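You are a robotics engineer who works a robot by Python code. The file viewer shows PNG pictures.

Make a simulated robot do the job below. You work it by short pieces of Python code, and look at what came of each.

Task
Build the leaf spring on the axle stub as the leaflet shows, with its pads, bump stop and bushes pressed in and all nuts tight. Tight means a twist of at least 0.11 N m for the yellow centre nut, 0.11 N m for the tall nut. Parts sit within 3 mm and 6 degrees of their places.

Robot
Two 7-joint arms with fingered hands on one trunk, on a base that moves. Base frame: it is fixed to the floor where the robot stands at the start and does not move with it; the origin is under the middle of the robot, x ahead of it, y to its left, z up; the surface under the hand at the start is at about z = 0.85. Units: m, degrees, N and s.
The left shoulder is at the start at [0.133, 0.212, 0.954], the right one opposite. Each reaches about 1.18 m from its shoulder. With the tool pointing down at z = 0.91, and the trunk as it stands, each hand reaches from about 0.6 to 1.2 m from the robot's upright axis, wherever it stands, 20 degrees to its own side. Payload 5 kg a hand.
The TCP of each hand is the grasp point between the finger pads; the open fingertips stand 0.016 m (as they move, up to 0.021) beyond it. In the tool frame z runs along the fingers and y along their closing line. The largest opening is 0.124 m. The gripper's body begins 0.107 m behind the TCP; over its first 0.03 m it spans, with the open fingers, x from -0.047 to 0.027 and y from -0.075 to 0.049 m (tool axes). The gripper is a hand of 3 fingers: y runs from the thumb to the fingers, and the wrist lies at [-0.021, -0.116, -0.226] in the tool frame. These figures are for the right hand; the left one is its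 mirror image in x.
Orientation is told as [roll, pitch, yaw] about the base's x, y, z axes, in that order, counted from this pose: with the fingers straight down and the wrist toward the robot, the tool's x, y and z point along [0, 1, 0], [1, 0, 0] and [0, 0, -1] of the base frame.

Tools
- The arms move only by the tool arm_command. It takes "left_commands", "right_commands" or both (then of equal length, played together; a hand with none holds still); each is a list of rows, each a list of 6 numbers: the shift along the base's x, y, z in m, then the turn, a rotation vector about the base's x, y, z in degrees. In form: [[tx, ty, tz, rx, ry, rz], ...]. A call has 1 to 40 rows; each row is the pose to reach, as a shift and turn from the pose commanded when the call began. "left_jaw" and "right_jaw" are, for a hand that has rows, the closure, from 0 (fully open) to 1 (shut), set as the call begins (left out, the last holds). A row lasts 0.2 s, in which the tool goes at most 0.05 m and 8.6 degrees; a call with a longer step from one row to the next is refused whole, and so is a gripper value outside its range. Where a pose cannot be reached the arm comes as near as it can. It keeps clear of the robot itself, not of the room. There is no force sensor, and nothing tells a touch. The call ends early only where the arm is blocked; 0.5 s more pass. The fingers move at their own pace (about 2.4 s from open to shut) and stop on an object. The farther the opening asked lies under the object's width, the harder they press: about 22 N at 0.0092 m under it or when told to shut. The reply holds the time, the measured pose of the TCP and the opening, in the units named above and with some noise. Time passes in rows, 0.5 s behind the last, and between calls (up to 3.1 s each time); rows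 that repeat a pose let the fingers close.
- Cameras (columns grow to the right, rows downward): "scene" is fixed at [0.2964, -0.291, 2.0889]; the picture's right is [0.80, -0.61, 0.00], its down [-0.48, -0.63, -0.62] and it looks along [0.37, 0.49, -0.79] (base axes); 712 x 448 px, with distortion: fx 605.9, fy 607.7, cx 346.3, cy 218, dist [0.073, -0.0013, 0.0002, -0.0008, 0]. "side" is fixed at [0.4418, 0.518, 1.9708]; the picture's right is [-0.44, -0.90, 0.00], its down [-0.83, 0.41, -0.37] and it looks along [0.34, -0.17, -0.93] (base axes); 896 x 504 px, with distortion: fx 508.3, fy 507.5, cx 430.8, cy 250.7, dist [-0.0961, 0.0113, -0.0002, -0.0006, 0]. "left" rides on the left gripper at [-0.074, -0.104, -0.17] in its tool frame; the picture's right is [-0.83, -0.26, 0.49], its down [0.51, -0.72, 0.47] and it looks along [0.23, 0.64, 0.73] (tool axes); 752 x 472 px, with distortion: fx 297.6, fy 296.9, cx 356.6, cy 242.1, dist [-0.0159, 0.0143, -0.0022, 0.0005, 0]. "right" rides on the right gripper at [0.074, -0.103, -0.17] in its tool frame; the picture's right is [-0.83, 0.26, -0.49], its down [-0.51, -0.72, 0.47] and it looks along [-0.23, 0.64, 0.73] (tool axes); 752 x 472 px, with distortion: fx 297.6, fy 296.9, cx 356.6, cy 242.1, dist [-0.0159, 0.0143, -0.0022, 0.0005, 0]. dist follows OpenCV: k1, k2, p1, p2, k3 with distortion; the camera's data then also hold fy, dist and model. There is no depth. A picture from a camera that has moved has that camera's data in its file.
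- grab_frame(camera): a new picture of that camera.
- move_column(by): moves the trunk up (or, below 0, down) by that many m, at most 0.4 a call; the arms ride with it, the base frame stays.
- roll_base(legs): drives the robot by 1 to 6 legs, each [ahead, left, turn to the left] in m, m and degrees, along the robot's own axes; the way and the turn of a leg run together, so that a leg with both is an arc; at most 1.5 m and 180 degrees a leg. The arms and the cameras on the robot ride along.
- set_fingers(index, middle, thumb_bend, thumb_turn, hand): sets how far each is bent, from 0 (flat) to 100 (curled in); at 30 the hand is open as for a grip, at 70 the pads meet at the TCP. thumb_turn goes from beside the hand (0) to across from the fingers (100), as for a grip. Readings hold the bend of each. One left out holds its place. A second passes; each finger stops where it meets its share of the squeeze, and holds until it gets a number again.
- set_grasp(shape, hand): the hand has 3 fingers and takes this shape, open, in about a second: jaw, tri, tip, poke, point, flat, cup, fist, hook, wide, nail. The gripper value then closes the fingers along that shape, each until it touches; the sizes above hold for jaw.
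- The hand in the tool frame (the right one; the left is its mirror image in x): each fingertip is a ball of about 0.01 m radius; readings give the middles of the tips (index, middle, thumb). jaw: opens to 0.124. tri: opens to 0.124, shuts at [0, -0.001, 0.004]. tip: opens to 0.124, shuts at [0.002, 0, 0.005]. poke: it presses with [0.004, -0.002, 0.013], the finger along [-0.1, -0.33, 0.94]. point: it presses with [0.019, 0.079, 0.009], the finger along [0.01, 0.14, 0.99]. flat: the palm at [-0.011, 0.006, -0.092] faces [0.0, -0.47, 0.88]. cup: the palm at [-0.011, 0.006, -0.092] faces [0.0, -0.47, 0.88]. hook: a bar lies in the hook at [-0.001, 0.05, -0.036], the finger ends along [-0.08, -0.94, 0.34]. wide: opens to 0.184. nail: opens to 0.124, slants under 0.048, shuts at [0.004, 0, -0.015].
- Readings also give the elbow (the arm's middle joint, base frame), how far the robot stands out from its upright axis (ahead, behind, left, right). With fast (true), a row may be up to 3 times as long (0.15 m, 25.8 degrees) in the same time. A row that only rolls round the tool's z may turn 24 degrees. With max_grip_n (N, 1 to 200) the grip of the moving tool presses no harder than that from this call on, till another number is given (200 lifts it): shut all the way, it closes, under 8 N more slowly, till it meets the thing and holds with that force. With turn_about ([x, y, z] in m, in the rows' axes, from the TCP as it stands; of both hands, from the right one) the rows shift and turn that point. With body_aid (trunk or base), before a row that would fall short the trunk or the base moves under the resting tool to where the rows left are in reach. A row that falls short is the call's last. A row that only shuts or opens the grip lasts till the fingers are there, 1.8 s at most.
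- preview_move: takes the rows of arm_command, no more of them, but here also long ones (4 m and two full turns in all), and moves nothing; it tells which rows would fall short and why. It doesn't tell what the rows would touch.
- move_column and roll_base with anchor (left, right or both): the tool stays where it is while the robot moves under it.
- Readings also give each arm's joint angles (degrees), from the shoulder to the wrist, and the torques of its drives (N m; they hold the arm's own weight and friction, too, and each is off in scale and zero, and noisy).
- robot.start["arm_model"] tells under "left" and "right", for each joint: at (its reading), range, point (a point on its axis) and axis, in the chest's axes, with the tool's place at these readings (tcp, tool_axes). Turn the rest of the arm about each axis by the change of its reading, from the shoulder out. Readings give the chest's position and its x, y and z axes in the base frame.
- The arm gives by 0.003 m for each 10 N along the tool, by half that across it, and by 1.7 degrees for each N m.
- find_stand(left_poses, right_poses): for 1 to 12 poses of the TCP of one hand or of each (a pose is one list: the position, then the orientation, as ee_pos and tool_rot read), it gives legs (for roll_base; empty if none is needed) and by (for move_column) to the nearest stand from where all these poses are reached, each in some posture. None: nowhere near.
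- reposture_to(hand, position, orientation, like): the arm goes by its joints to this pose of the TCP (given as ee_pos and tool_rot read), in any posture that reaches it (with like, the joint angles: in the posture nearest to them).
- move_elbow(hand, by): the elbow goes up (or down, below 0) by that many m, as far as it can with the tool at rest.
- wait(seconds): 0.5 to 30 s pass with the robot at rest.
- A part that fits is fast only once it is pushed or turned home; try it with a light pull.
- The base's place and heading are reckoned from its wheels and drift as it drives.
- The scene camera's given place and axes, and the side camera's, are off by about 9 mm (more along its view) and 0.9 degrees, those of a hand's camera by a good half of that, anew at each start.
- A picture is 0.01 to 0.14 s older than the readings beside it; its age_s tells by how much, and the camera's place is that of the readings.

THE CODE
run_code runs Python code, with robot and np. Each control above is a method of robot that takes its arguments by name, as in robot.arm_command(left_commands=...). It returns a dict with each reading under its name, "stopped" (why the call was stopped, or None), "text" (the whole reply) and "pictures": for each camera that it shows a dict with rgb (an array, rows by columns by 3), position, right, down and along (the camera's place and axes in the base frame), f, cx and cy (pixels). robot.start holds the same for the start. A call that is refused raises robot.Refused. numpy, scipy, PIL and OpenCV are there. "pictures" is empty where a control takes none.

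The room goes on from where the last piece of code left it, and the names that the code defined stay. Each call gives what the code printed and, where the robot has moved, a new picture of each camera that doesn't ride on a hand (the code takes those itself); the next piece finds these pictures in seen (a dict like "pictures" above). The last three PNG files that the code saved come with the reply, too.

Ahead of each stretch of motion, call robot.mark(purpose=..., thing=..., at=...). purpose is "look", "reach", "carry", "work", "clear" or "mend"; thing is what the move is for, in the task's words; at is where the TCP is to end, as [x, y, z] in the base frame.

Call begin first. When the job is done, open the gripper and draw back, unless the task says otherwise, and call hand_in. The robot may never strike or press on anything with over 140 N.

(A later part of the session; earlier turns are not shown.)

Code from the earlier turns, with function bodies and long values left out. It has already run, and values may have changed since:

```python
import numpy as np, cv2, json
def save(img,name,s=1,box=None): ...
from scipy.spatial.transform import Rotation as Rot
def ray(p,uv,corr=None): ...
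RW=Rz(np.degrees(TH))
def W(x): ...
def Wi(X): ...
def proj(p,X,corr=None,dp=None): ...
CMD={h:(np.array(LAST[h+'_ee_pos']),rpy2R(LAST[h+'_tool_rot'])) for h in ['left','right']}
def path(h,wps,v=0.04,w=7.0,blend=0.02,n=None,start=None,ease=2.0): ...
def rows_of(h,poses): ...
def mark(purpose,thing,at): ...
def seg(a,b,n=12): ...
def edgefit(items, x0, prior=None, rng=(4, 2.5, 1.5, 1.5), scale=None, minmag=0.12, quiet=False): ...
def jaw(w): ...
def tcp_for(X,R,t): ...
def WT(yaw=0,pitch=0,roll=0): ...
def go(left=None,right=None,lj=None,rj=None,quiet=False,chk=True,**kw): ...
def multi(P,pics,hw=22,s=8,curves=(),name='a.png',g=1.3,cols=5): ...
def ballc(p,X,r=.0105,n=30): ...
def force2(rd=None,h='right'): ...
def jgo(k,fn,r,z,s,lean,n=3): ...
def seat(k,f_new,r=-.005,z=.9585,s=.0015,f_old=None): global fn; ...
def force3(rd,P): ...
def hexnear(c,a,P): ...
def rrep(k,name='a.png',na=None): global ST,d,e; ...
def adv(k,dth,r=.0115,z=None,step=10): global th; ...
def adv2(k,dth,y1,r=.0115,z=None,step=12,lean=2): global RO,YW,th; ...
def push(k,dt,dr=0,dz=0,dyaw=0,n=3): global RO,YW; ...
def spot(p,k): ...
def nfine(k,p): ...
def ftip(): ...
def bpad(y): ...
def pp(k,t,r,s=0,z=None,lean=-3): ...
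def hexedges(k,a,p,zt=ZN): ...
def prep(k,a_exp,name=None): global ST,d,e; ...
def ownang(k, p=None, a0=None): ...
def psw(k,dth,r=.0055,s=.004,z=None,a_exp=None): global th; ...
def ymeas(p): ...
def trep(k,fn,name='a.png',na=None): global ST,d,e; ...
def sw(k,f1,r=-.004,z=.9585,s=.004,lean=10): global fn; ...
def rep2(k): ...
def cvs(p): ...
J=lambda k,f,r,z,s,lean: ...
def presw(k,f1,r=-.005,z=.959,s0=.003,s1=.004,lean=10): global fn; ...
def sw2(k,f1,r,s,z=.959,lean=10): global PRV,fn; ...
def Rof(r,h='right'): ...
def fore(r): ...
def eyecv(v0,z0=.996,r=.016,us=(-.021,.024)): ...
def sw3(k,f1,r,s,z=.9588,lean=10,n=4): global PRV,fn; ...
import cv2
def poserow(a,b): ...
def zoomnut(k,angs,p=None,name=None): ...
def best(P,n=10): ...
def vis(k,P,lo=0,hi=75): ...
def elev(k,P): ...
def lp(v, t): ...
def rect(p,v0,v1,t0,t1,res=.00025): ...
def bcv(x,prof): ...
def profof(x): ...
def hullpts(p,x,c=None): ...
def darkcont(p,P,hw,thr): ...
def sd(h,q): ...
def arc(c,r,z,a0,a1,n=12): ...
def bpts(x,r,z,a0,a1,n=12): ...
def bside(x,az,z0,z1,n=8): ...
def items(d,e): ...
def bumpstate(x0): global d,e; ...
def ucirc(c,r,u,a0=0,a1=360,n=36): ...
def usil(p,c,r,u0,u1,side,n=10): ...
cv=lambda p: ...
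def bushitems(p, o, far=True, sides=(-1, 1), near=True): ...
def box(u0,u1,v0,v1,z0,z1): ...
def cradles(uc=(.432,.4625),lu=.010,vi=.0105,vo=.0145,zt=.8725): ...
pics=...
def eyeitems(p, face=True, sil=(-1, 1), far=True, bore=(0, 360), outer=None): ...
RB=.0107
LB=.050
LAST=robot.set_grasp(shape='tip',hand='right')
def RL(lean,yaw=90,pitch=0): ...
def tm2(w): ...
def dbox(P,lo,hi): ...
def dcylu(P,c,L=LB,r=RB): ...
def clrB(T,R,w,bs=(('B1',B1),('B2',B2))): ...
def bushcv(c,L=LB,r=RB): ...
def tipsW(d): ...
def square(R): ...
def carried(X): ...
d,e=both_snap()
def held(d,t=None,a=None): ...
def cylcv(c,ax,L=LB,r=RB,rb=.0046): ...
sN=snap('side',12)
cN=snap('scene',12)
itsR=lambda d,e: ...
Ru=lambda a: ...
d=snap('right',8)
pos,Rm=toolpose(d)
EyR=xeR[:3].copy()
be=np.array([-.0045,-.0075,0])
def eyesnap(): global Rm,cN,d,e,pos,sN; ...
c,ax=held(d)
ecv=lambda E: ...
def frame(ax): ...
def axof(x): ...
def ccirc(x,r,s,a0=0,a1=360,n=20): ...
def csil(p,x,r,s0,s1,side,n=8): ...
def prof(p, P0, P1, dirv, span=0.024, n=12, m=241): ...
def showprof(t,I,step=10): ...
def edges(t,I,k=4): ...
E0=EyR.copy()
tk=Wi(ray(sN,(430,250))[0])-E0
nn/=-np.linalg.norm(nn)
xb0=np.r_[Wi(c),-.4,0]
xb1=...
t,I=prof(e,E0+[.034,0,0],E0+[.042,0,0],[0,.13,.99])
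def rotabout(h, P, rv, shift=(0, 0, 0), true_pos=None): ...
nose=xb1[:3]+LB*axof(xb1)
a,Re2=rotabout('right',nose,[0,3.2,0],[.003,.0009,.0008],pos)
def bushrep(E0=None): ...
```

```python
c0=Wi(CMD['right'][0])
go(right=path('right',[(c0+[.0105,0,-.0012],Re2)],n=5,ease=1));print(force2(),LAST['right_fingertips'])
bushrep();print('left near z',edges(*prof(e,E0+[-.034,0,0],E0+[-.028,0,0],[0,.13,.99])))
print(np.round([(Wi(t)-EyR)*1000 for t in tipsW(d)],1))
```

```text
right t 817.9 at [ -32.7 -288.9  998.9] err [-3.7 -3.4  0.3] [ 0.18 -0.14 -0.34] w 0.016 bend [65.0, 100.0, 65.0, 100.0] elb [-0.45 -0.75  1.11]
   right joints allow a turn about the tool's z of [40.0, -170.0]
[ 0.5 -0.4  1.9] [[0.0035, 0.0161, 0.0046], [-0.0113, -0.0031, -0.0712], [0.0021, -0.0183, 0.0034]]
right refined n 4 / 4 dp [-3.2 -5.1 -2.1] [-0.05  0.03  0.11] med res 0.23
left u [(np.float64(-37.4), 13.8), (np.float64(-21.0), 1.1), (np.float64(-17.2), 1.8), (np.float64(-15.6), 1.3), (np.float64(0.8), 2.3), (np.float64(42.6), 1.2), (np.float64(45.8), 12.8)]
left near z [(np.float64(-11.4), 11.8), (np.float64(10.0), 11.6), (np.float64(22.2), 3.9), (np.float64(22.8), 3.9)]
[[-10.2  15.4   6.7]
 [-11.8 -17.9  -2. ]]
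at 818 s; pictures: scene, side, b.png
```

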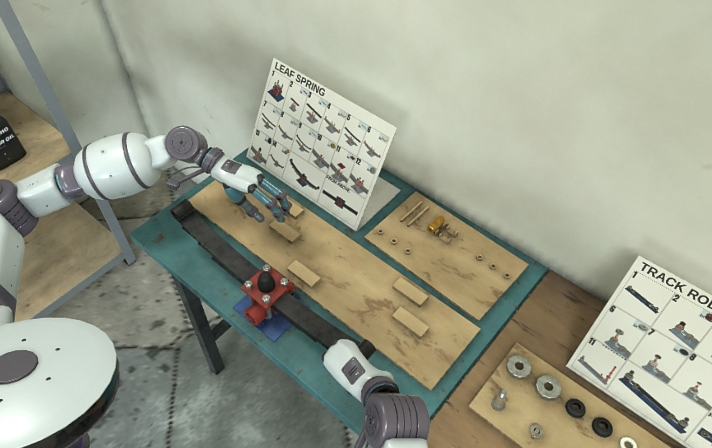

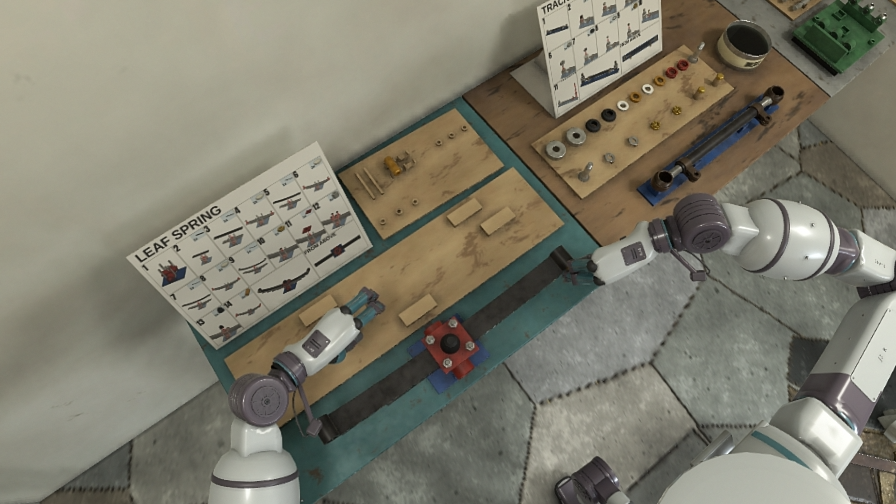

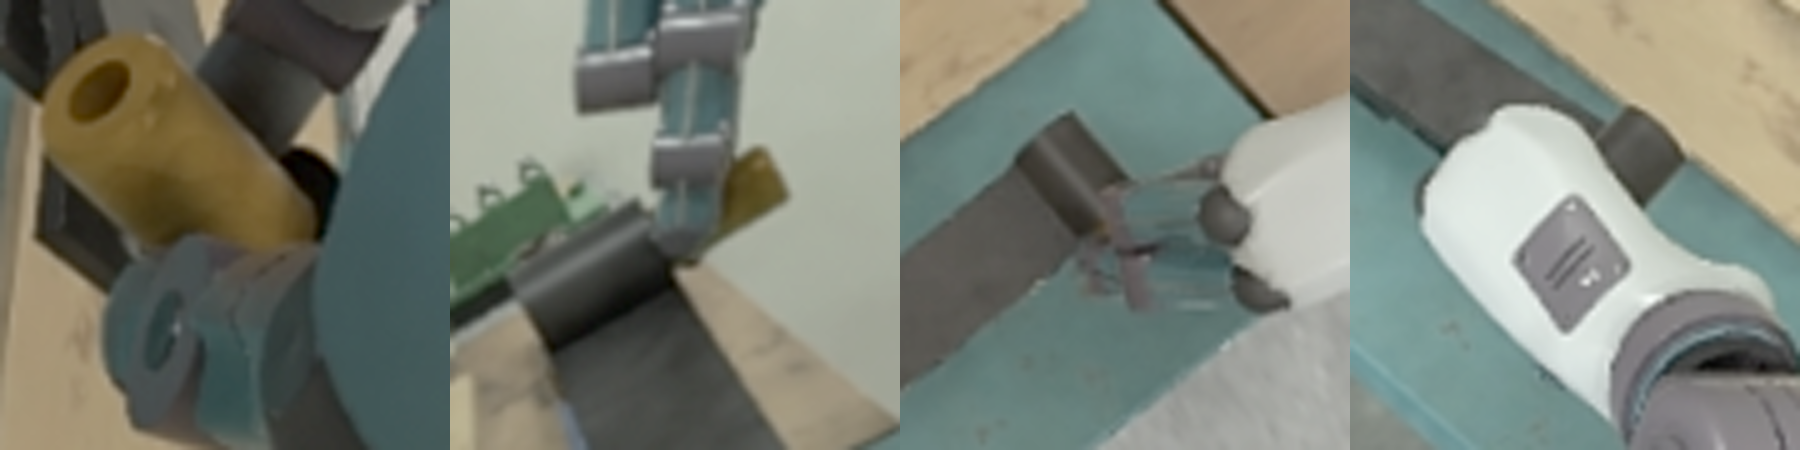

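```python
c0=Wi(CMD['right'][0])
go(right=[CMD['right']]+path('right',[(c0+[-.043,0,-.001],Re2)],n=6,ease=1.5),rj=jaw(.029));print(force2(),LAST['right_fingertips'])
bushrep();print('left near z',edges(*prof(e,E0+[-.034,0,0],E0+[-.028,0,0],[0,.13,.99])));print('left far  z',edges(*prof(e,E0+[-.009,0,0],E0+[-.004,0,0],[0,.13,.99])))
print(np.round([(Wi(t)-EyR)*1000 for t in tipsW(d)],1))
```

```text
right t 820.6 at [ -72.4 -288.2  998.6] err [-0.5 -2.7  1. ] [ 0.18 -0.14 -0.44] w 0.0327 bend [60.0, 93.0, 60.0, 100.0] elb [-0.49 -0.75  1.11]
   right joints allow a turn about the tool's z of [20.0, -170.0]
[-0.8 -1.6  1.7] [[0.0023, 0.0248, 0.0043], [-0.0124, -0.0043, -0.0569], [0.0003, -0.0264, 0.0026]]
right refined n 35 / 35 dp [-2.4 -5.7 -1.1] [-0.02  0.03  0.2 ] med res 0.09
left u [(np.float64(-58.2), 9.9), (np.float64(-57.4), 8.9), (np.float64(-41.4), 2.6), (np.float64(-38.8), 8.5), (np.float64(-4.8), 2.0), (np.float64(-0.6), 2.1), (np.float64(45.8), 12.8)]
left near z [(np.float64(-17.0), 11.4), (np.float64(-2.8), 11.4), (np.float64(0.2), 8.2), (np.float64(5.2), 4.9)]
left far  z [(np.float64(-13.6), 9.2), (np.float64(0.6), 13.8), (np.float64(3.6), 10.4), (np.float64(6.2), 5.0)]
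[[-50.5  23.6   8. ]
 [-52.8 -26.   -5. ]]
at 821 s; pictures: scene, side, b.png
```

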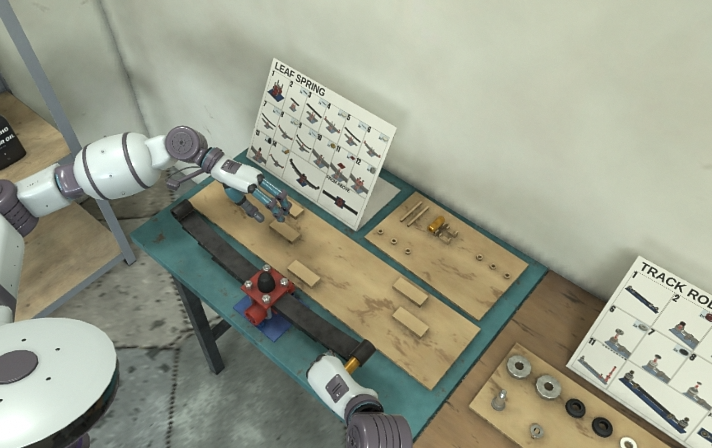

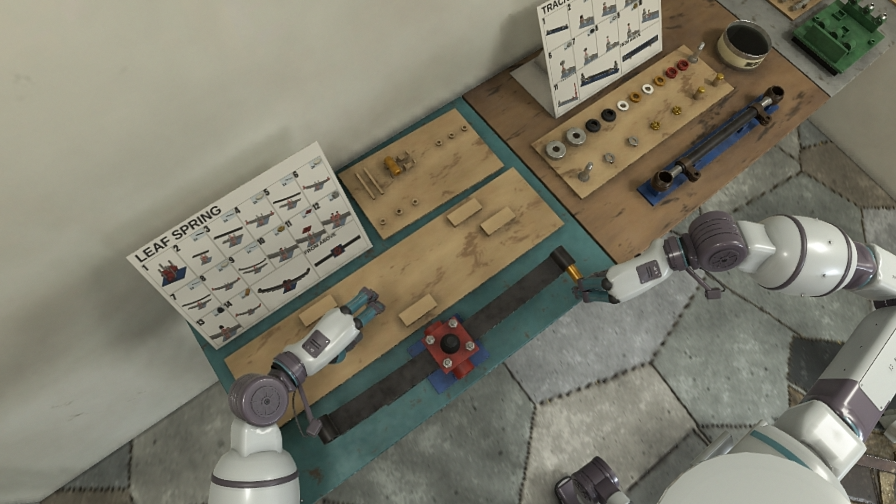

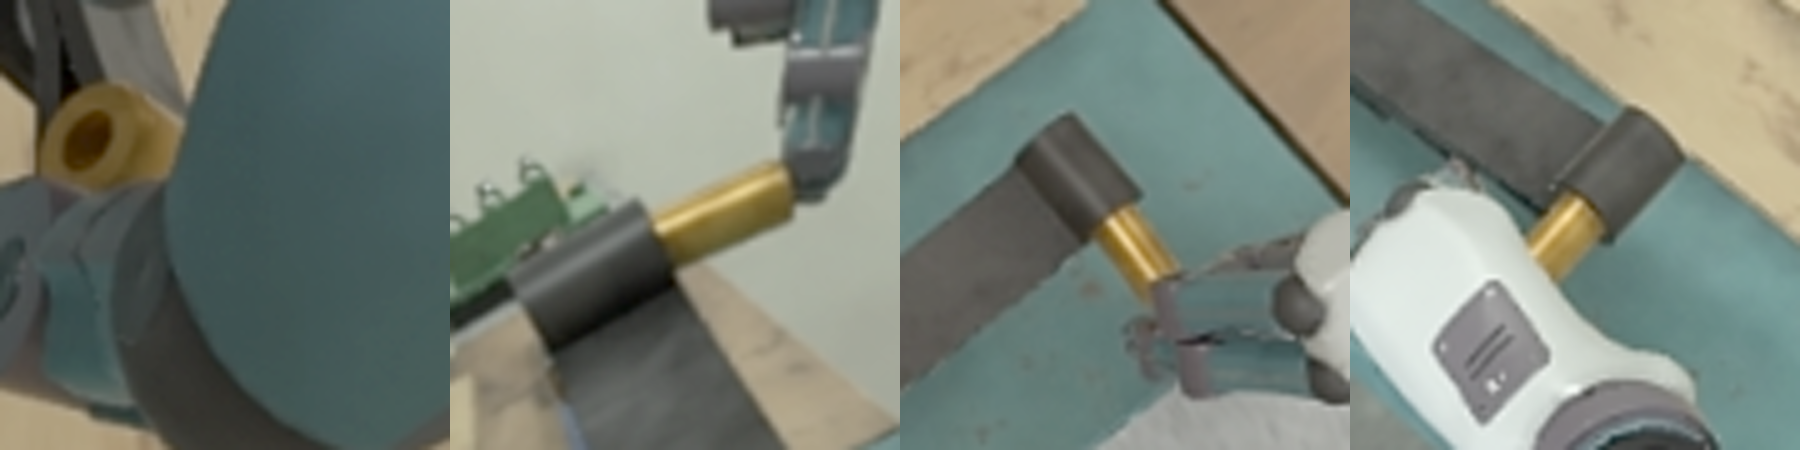

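```python
c0=Wi(CMD['right'][0])
p1=c0+[-.002,.001,-.0045];p2=c0+[.003,.001,-.0045];p3=c0+[.020,.001,-.0005];p4=c0+[.0345,.001,0]
rows=[(W(p1),Re2)]*3+path('right',[(p2,Re2),(p3,Re2),(p4,Re2)],n=10,ease=1,blend=.003,start=(W(p1),Re2))
go(right=rows,rj=1);print(force2(),LAST['right_fingertips'])
bushrep();print(np.round([(Wi(t)-EyR)*1000 for t in tipsW(d)],1))
```

```text
right t 823.7 at [ -39.1 -286.4  998.6] err [-1.7 -1.9  1. ] [ 0.18 -0.14 -0.44] w 0.0 bend [70.0, 94.0, 70.0, 100.0] elb [-0.46 -0.75  1.11]
   right joints allow a turn about the tool's z of [30.0, -170.0]
[0.6 0.6 1.1] [[0.0048, 0.0065, 0.005], [-0.0117, -0.0044, -0.06], [0.0, -0.0077, 0.0026]]
right refined n 22 / 22 dp [-1.1 -6.  -1.1] [-0.07  0.04  0.21] med res 0.07
left u [(np.float64(-26.2), 11.4), (np.float64(-17.8), 0.9), (np.float64(-7.4), 2.8), (np.float64(-4.4), 2.8), (np.float64(-1.2), 2.2), (np.float64(1.0), 1.5), (np.float64(47.4), 11.5)]
[[-19.5   8.5   1.7]
 [-17.3  -6.5   1.5]]
at 824 s; pictures: scene, side, b.png
```

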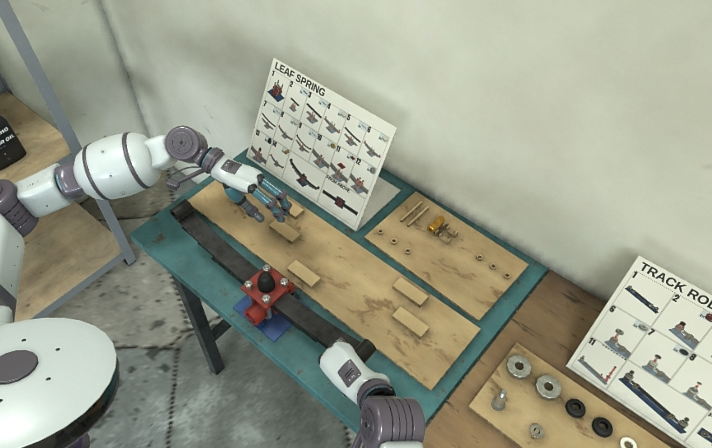

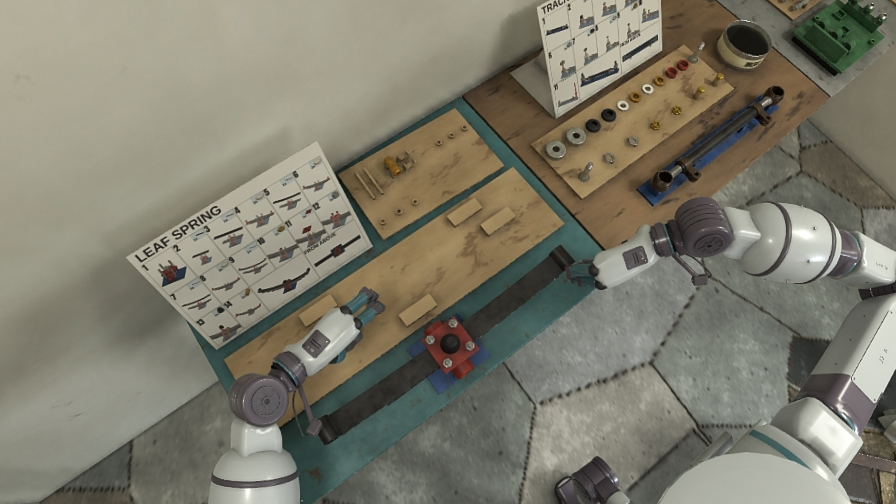

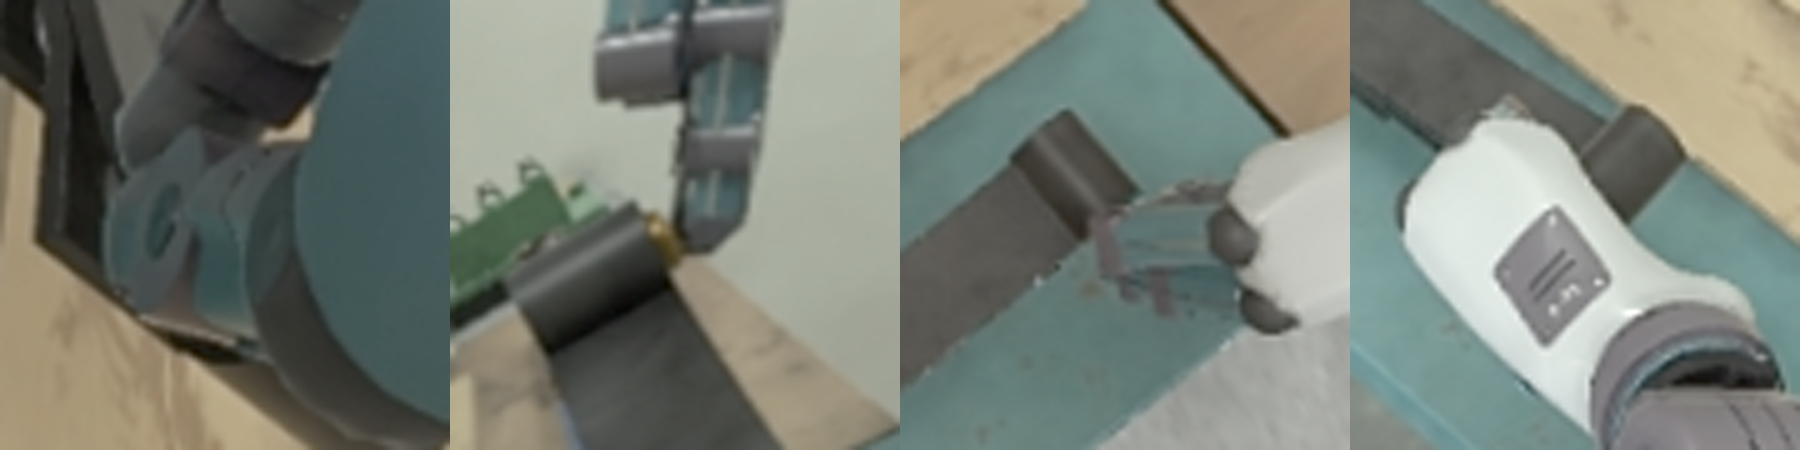

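```python
def urep(E0=None,zz=(-.006,.002)):
    E0=EyR if E0 is None else E0
    t,I=prof(e,E0+[0,0,zz[0]],E0+[0,0,zz[1]],[1,0,0],span=.06,m=601);yl=(I[:,0]-I[:,2])/(I.sum(1)/3+8)
    print('u edges',[(float(a),b) for a,b in edges(t,I,7)]);print('yellow',' '.join(f'{a*1000:.0f}:{b:.2f}' for a,b in zip(t[::10],yl[::10]) if b>.25))
    return multi(E0+[.015,0,0],[e,sN,cN],hw=28,s=10,g=1.5,name='b.png')
urep()
c0=Wi(CMD['right'][0])
go(right=path('right',[(c0+[.0065,-.0005,-.0005],Re2)],n=5,ease=1));print(force2(),LAST['right_fingertips'])
eyesnap();urep();print(np.round([(Wi(t)-EyR)*1000 for t in tipsW(d)],1))
```

```text
u edges [(-29.8, 5.4), (-29.2, 5.2), (-28.6, 5.4), (-27.0, 7.5), (-7.6, 3.7), (-4.4, 5.0), (47.2, 10.5)]
yellow -6:0.40 -4:0.60 -2:0.72 0:0.78 2:0.53 46:0.31 48:0.28 50:0.31 52:0.34 54:0.35 56:0.34 58:0.33 60:0.33
right t 825.0 at [ -33.1 -289.   998.4] err [-2.2 -4.   1.3] [ 0.18 -0.14 -0.44] w 0.0 bend [70.0, 100.0, 70.0, 100.0] elb [-0.46 -0.75  1.11]
   right joints allow a turn about the tool's z of [30.0, -170.0]
[ 0.8  0.9 -0.1] [[0.0041, 0.004, 0.0055], [-0.0122, -0.003, -0.0713], [-0.0011, -0.0064, 0.0033]]
right refined n 46 / 46 dp [-2.8 -4.6 -1.6] [-0.04  0.03  0.15] med res 0.11
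u edges [(-22.8, 8.4), (-17.2, 1.4), (-7.6, 2.8), (-1.6, 2.6), (2.0, 1.4), (48.0, 3.9), (55.6, 5.8)]
yellow 46:0.31 48:0.65 50:0.85 52:0.93 54:0.79 56:0.45 58:0.34 60:0.33
[[-13.7   4.7   0. ]
 [-10.8  -6.7   1. ]]
at 825 s; pictures: scene, side, b.png
```

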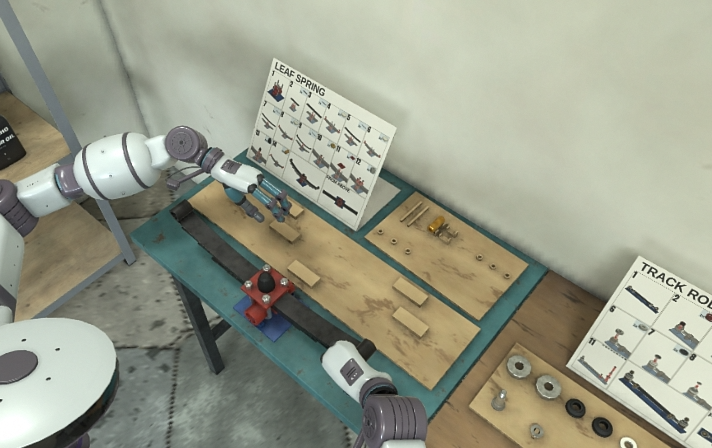

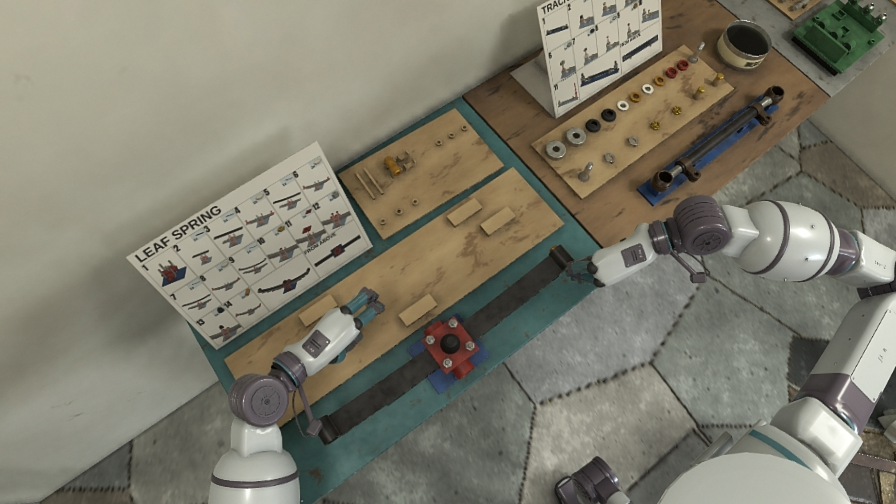

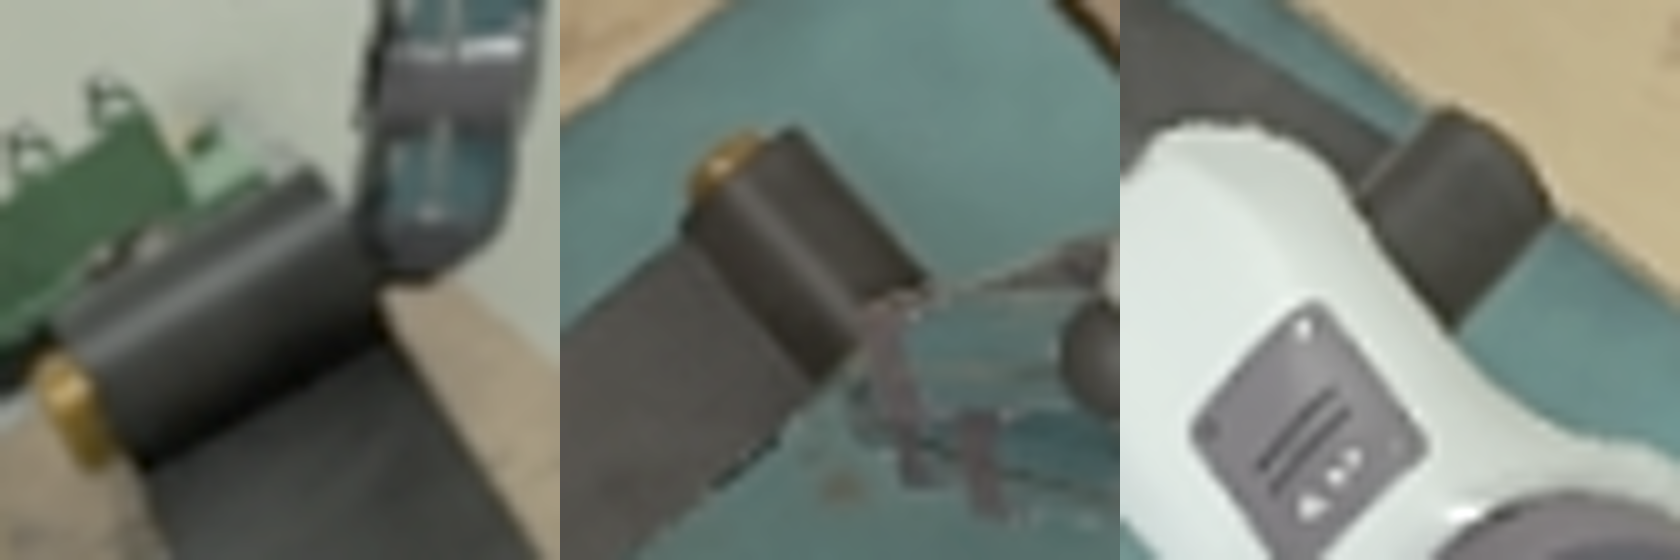

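```python
R00=WT(0,0);tg0=np.array([.001,.0005,.0045]);b0=np.array([-.003,-.005,0])
ctr=EyR+[.029,0,0]
S0=tcp_for(ctr,R00,tg0)-b0
mark('mend','right bush',S0+b0)
c0=Wi(CMD['right'][0])
rows=path('right',[(c0+[-.016,0,.004],Re2),(c0+[-.012,0,.045],RL(20,70,-12)),(S0+[0,0,.052],WT(8,0)),(S0+[0,0,.03],R00),(S0+[0,0,.002],R00)],v=.03,w=8,blend=.012,ease=2)
print(len(rows),[np.round(Wi(a+b@tg0)*1000-EyR*1000).tolist() for a,b in rows])
print(robot.preview_move(right_commands=rows_of('right',rows))['text'])
```

```text
15 [[-13.0, 9.0, 3.0], [-21.0, 9.0, 17.0], [-18.0, 9.0, 43.0], [-13.0, 8.0, 46.0], [-7.0, 8.0, 47.0], [-2.0, 7.0, 48.0], [4.0, 7.0, 48.0], [10.0, 7.0, 49.0], [15.0, 6.0, 50.0], [21.0, 6.0, 51.0], [26.0, 5.0, 51.0], [31.0, 5.0, 50.0], [32.0, 5.0, 30.0], [32.0, 5.0, 9.0], [32.0, 5.0, 2.0]]
every row is in reach
right fingertips at the last pose, as now bent (base frame): [[0.668, 0.12, 0.994], [0.664, 0.103, 1.07], [0.658, 0.113, 0.996]]
at 825 s; pictures: scene, side
```

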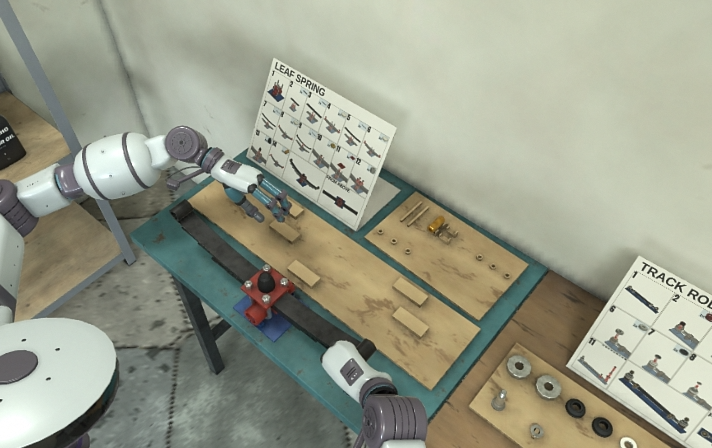

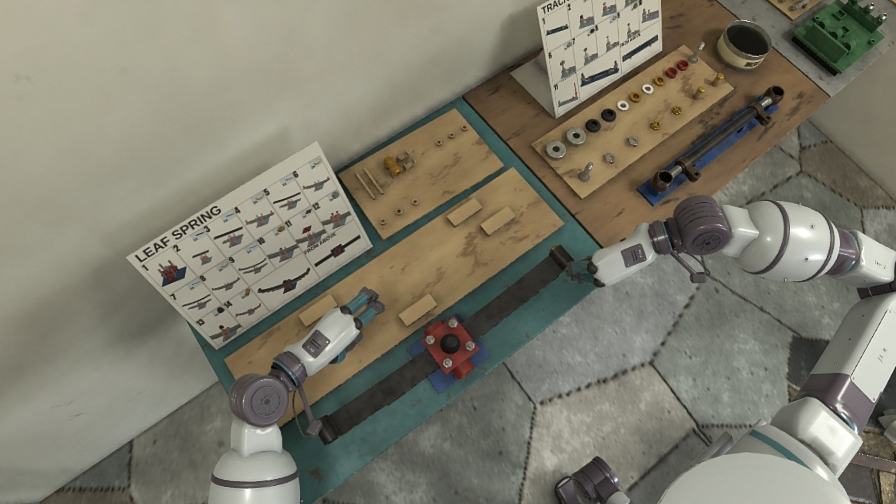

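```python
go(right=rows,rj=jaw(.074));print(force2(),LAST['right_fingertips'],fore(LAST))
eyesnap();urep();print(np.round([(Wi(t)-EyR)*1000 for t in tipsW(d)],1))
multi(EyR+[.02,0,0],[d],hw=100,s=4,g=1.8,curves=ecv(EyR+[.0025,0,0]),name='a.png')
```

```text
right t 828.4 at [   5.6 -291.5  999.4] err [-2.5 -3.6  0.7] [-0.   -0.1  -0.06] w 0.0724 bend [45.0, 93.0, 48.0, 100.0] elb [-0.3  -0.7   1.13]
   right joints allow a turn about the tool's z of [110.0, -230.0]
[ 0.1  0.2 -0.4] [[-0.0001, 0.0458, 0.0045], [-0.012, -0.0046, -0.0561], [0.0006, -0.0477, 0.0036]] (array([-304., -698., 1127.]), array([-111., -312., 1225.]), array([ 0.231,  1.   , -0.021]))
right refined n 133 / 136 dp [-1.5 -1.3  1.5] [-0.01  0.05  0.05] med res 0.09
u edges [(-29.4, 13.6), (-9.2, 12.7), (-3.8, 3.7), (2.0, 13.3), (4.8, 1.2), (48.4, 3.6), (55.4, 7.3)]
yellow -2:0.26 0:0.26 2:0.25 4:0.26 46:0.33 48:0.66 50:0.84 52:0.92 54:0.80 56:0.42 58:0.33 60:0.33
[[ 74.2  -0.    3.7]
 [-19.3   0.5   4.2]]
at 828 s; pictures: scene, side, b.png, a.png
```

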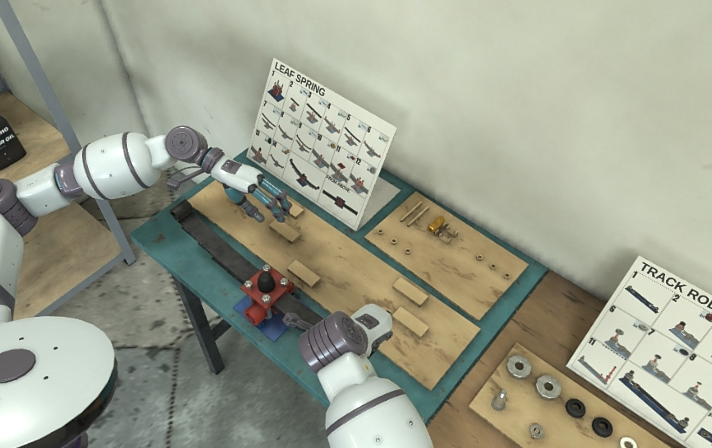

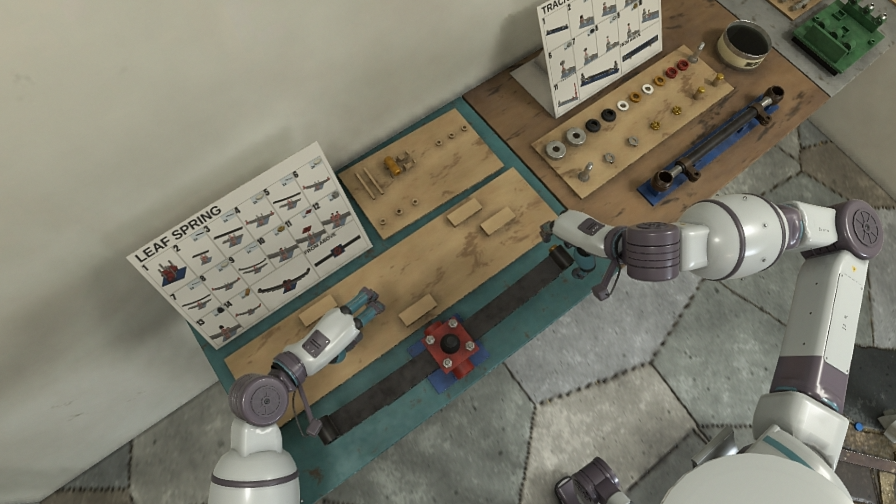

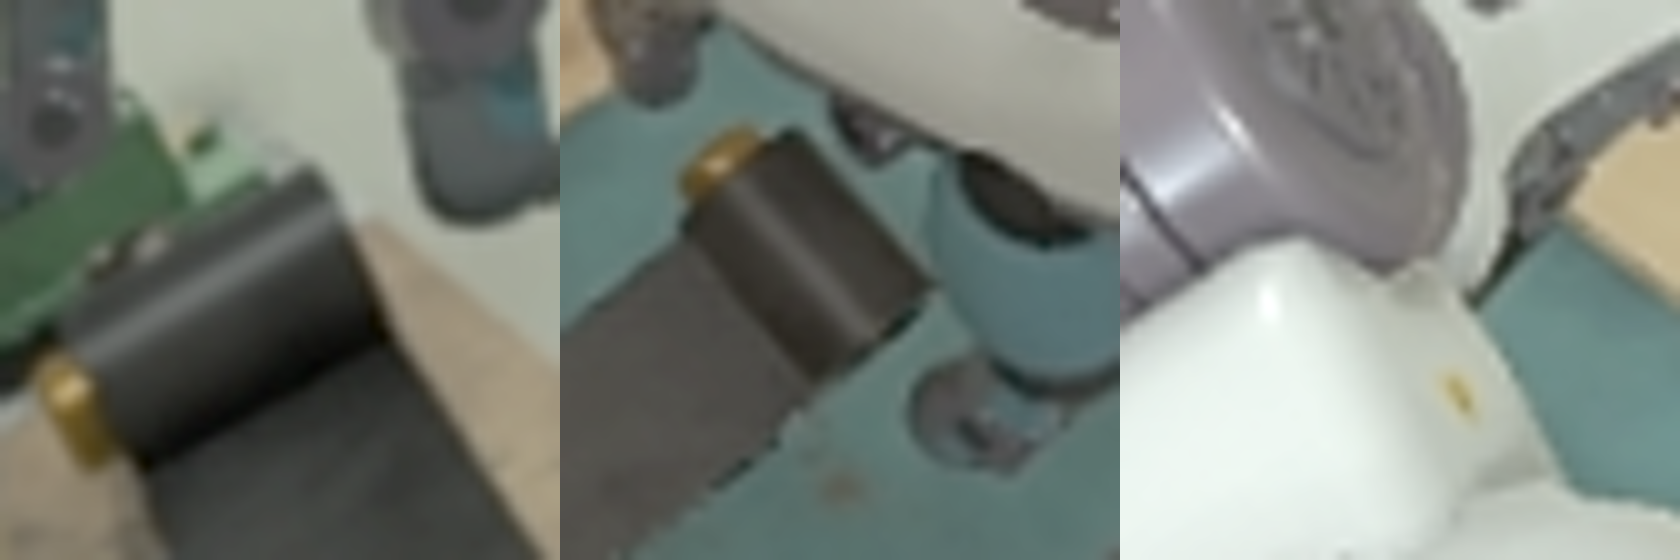

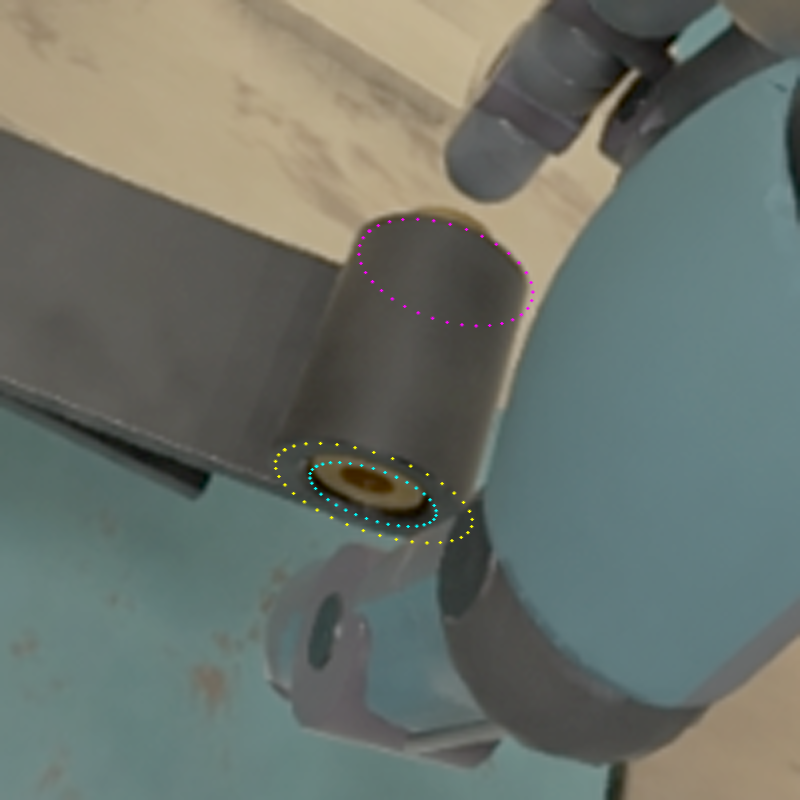

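```python
DE2=d;EE2=e
its=[(d,lambda x:ucirc(x[1:3],x[4],x[0],0,360,24)),(d,lambda x:ucirc(x[1:3],x[3],x[0],-20,200,16)),(d,lambda x:usil(d,x[1:3],x[3],x[0]+.005,x[0]+.04,1)),(d,lambda x:usil(d,x[1:3],x[3],x[0]+.005,x[0]+.03,-1)),(d,lambda x:ucirc(x[1:3],x[3],x[0]+x[5],15,140,14)),
 (d,lambda x:ucirc(x[1:3],.0045,x[6],0,360,16)),(d,lambda x:ucirc(x[1:3],.0107,x[7]-.0015,45,100,8))]
x_=edgefit(its,[EyR[0]+.0035,EyR[1],EyR[2]+.001,.0162,.0108,.044,EyR[0]+.006,EyR[0]+.055],scale=[1e-3]*8,rng=(3,2,1.5,1.5))
print('tail recess',(x_[6]-x_[0])*1000,'nose proud',(x_[7]-x_[0]-x_[5])*1000)
multi(EyR+[.02,0,0],[d],hw=55,s=9,g=2,curves=[f(x_) for q,f in its],name='a.png')
save(np.hstack([rect(pics['Le3'],.115,.16,.035,.065,.00005),rect(pics['E13'],.115,.16,.035,.065,.00005)]),'b.png')
save(np.vstack([rect(p,-.005,.135,.035,.062,.0001) for p in (pics['Le3'],pics['E13'],e)]),'c.png')
```

```text
fit [ -39.77 -273.21 1038.45   12.79    6.58   33.01  -38.03   -2.5 ] sd [2.02 1.95 4.89 0.48 0.27 1.23 2.1  3.63] rms [(0.3, 16), (0.29, 11), (0.31, 8), (0.16, 10), (0.57, 11), (0.51, 12), (0.27, 6)]
tail recess 1.73862939791955 nose proud 4.256581085903467
at 828 s; pictures: a.png, b.png, c.png
```

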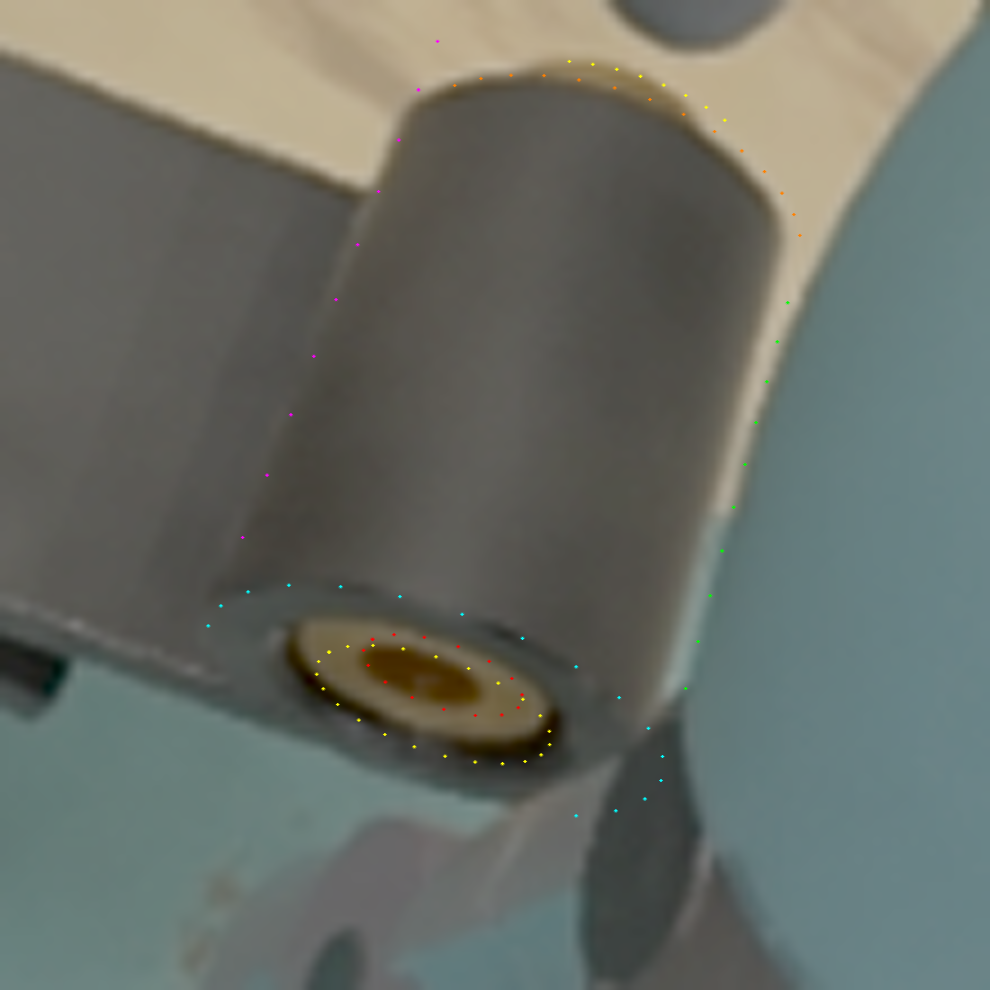

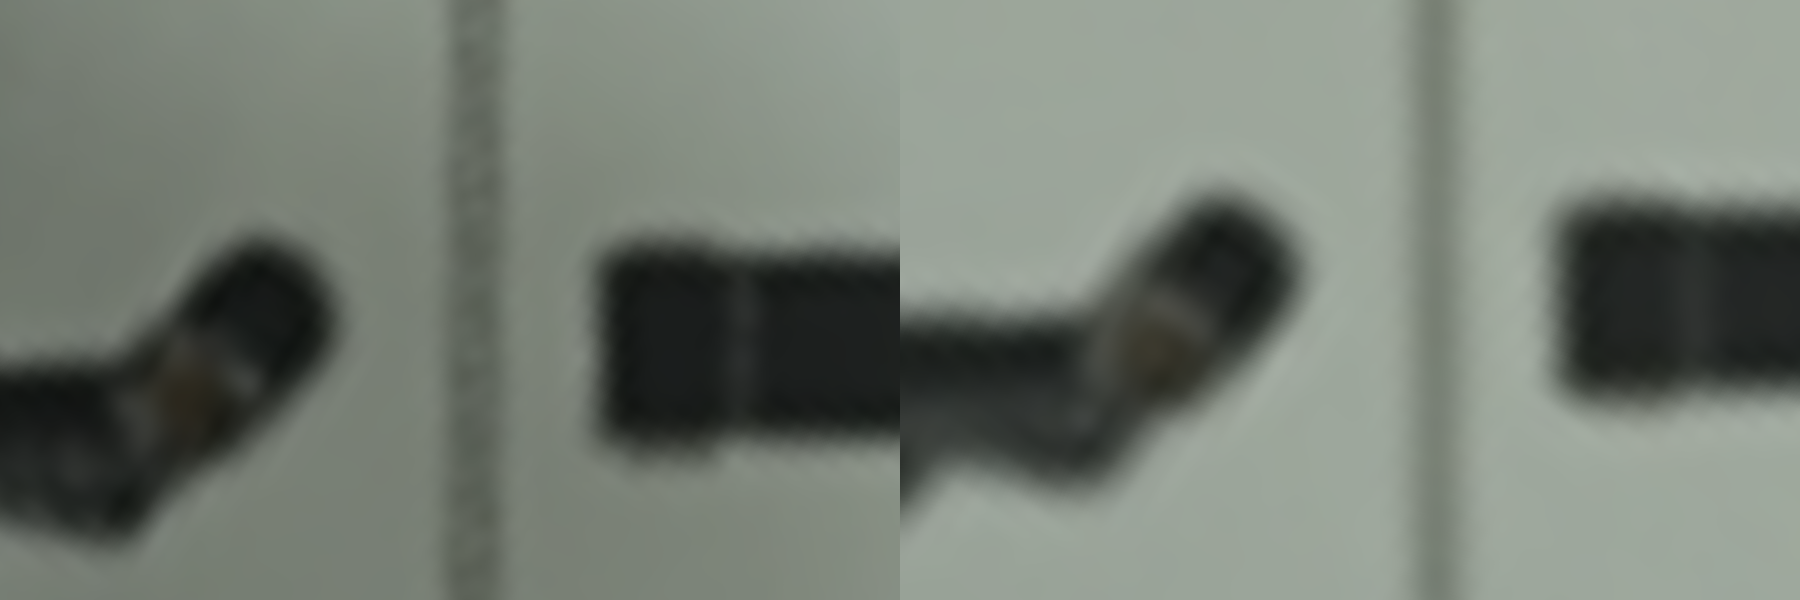

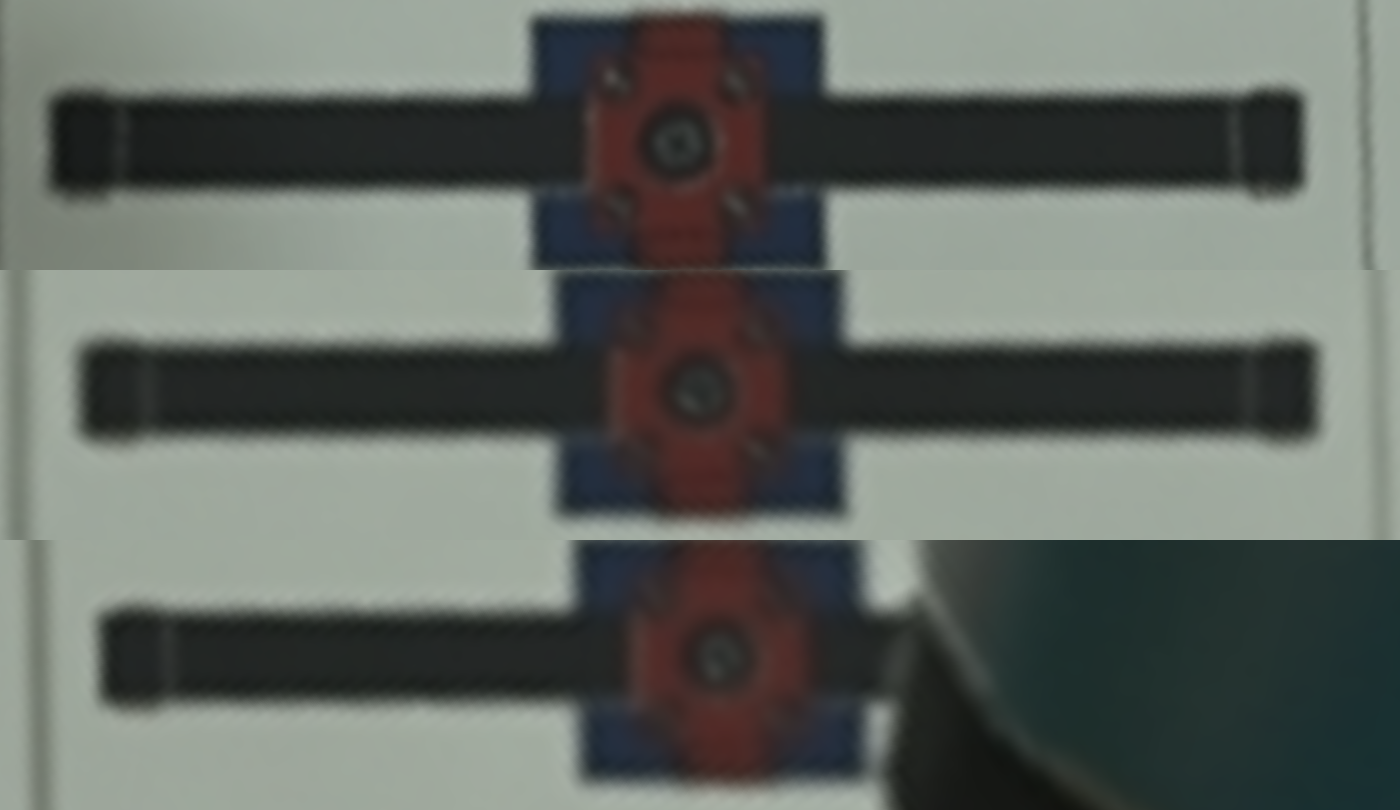

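```python
multi(EyR+[.028,0,0],[e,sN],hw=42,s=10,g=1.6,curves=lambda p:[ballc(p,t,.0087) for t in tipsW(d)]+[seg(W(EyR+[-.03,0,-.0004]),W(EyR+[.085,0,-.0004]),24)],name='a.png')
print('nose z',edges(*prof(e,E0+[.050,0,0],E0+[.053,0,0],[0,.13,.99])))
print('eye z',edges(*prof(e,E0+[.004,0,0],E0+[.012,0,0],[0,.13,.99]),k=5))
print('side eye',edges(*prof(sN,E0+[.008,0,0],E0+[.036,0,0],nn),k=6));print('side nose',edges(*prof(sN,E0+[.050,0,0],E0+[.053,0,0],nn),k=4))
```

```text
nose z [(np.float64(-12.2), 5.3), (np.float64(1.4), 8.6), (np.float64(4.6), 7.2), (np.float64(10.0), 6.9)]
eye z [(np.float64(4.2), 4.0), (np.float64(4.8), 4.0), (np.float64(8.8), 4.3), (np.float64(15.6), 6.9), (np.float64(16.2), 6.8)]
side eye [(np.float64(-13.8), 6.6), (np.float64(1.2), 2.5), (np.float64(5.6), 2.6), (np.float64(6.0), 2.6), (np.float64(6.4), 2.4), (np.float64(18.8), 2.8)]
side nose [(np.float64(-6.8), 5.5), (np.float64(2.0), 4.6), (np.float64(5.8), 6.8), (np.float64(13.2), 5.6)]
at 828 s; pictures: a.png
```

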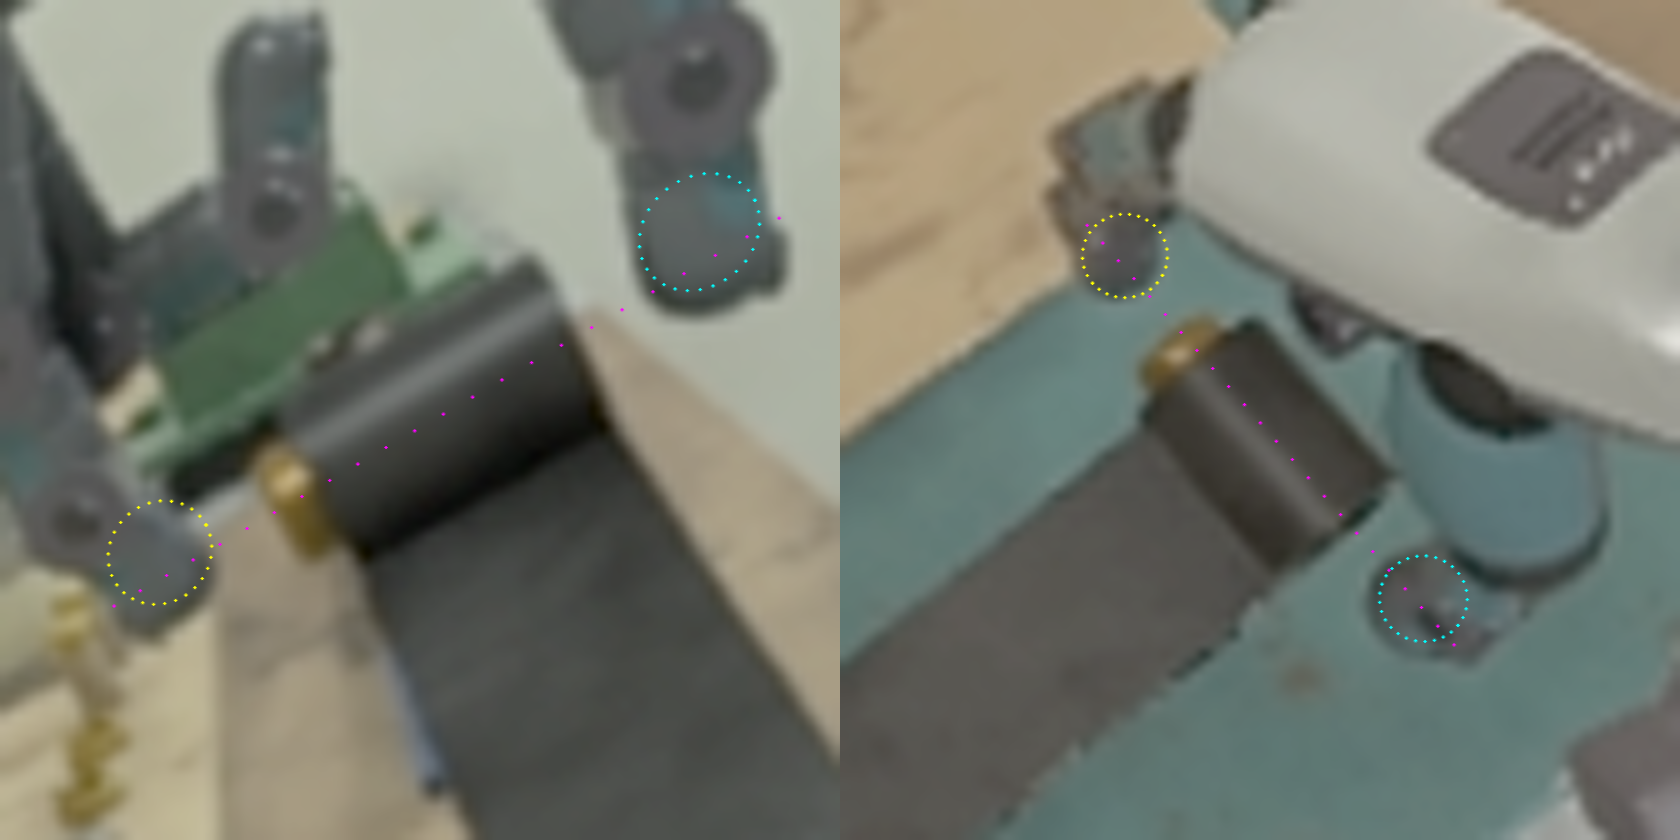

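```python
c0=Wi(CMD['right'][0])
go(right=path('right',[(c0+[.003,.0018,-.0023],R00)],n=2,ease=.5),rj=jaw(.062),quiet=True)
go(right=[CMD['right']],rj=1,max_grip_n=10);print(force2(),LAST['right_fingertips'])
def st2():
    eyesnap();urep();print(np.round([(Wi(t)-EyR)*1000 for t in tipsW(d)],1))
    multi(EyR+[.028,0,0],[e,sN,d],hw=42,s=7,g=1.6,name='b.png')
st2()
```

```text
right t 830.8 at [   8.5 -290.2  997.8] err [-2.6 -4.1  1.4] [-0.   -0.1  -0.06] w 0.0438 bend [57.0, 95.0, 55.0, 100.0] elb [-0.3  -0.7   1.13]
   right joints allow a turn about the tool's z of [110.0, -230.0]
[-0.6  1.3 -0.3] [[0.0031, 0.0291, 0.0048], [-0.0117, -0.0044, -0.0616], [0.0004, -0.0369, 0.0034]]
right refined n 139 / 143 dp [-1.  -1.1 -0.5] [-0.04  0.01  0.2 ] med res 0.09
u edges [(-14.6, 10.4), (-2.4, 1.7), (-0.8, 1.5), (47.6, 3.4), (48.4, 3.6), (54.6, 1.9), (55.4, 1.8)]
yellow 46:0.35 48:0.66 50:0.85 52:0.91 54:0.76 56:0.40
[[60.   4.8  1.4]
 [-6.   2.   2.6]]
at 831 s; pictures: scene, side, b.png
```

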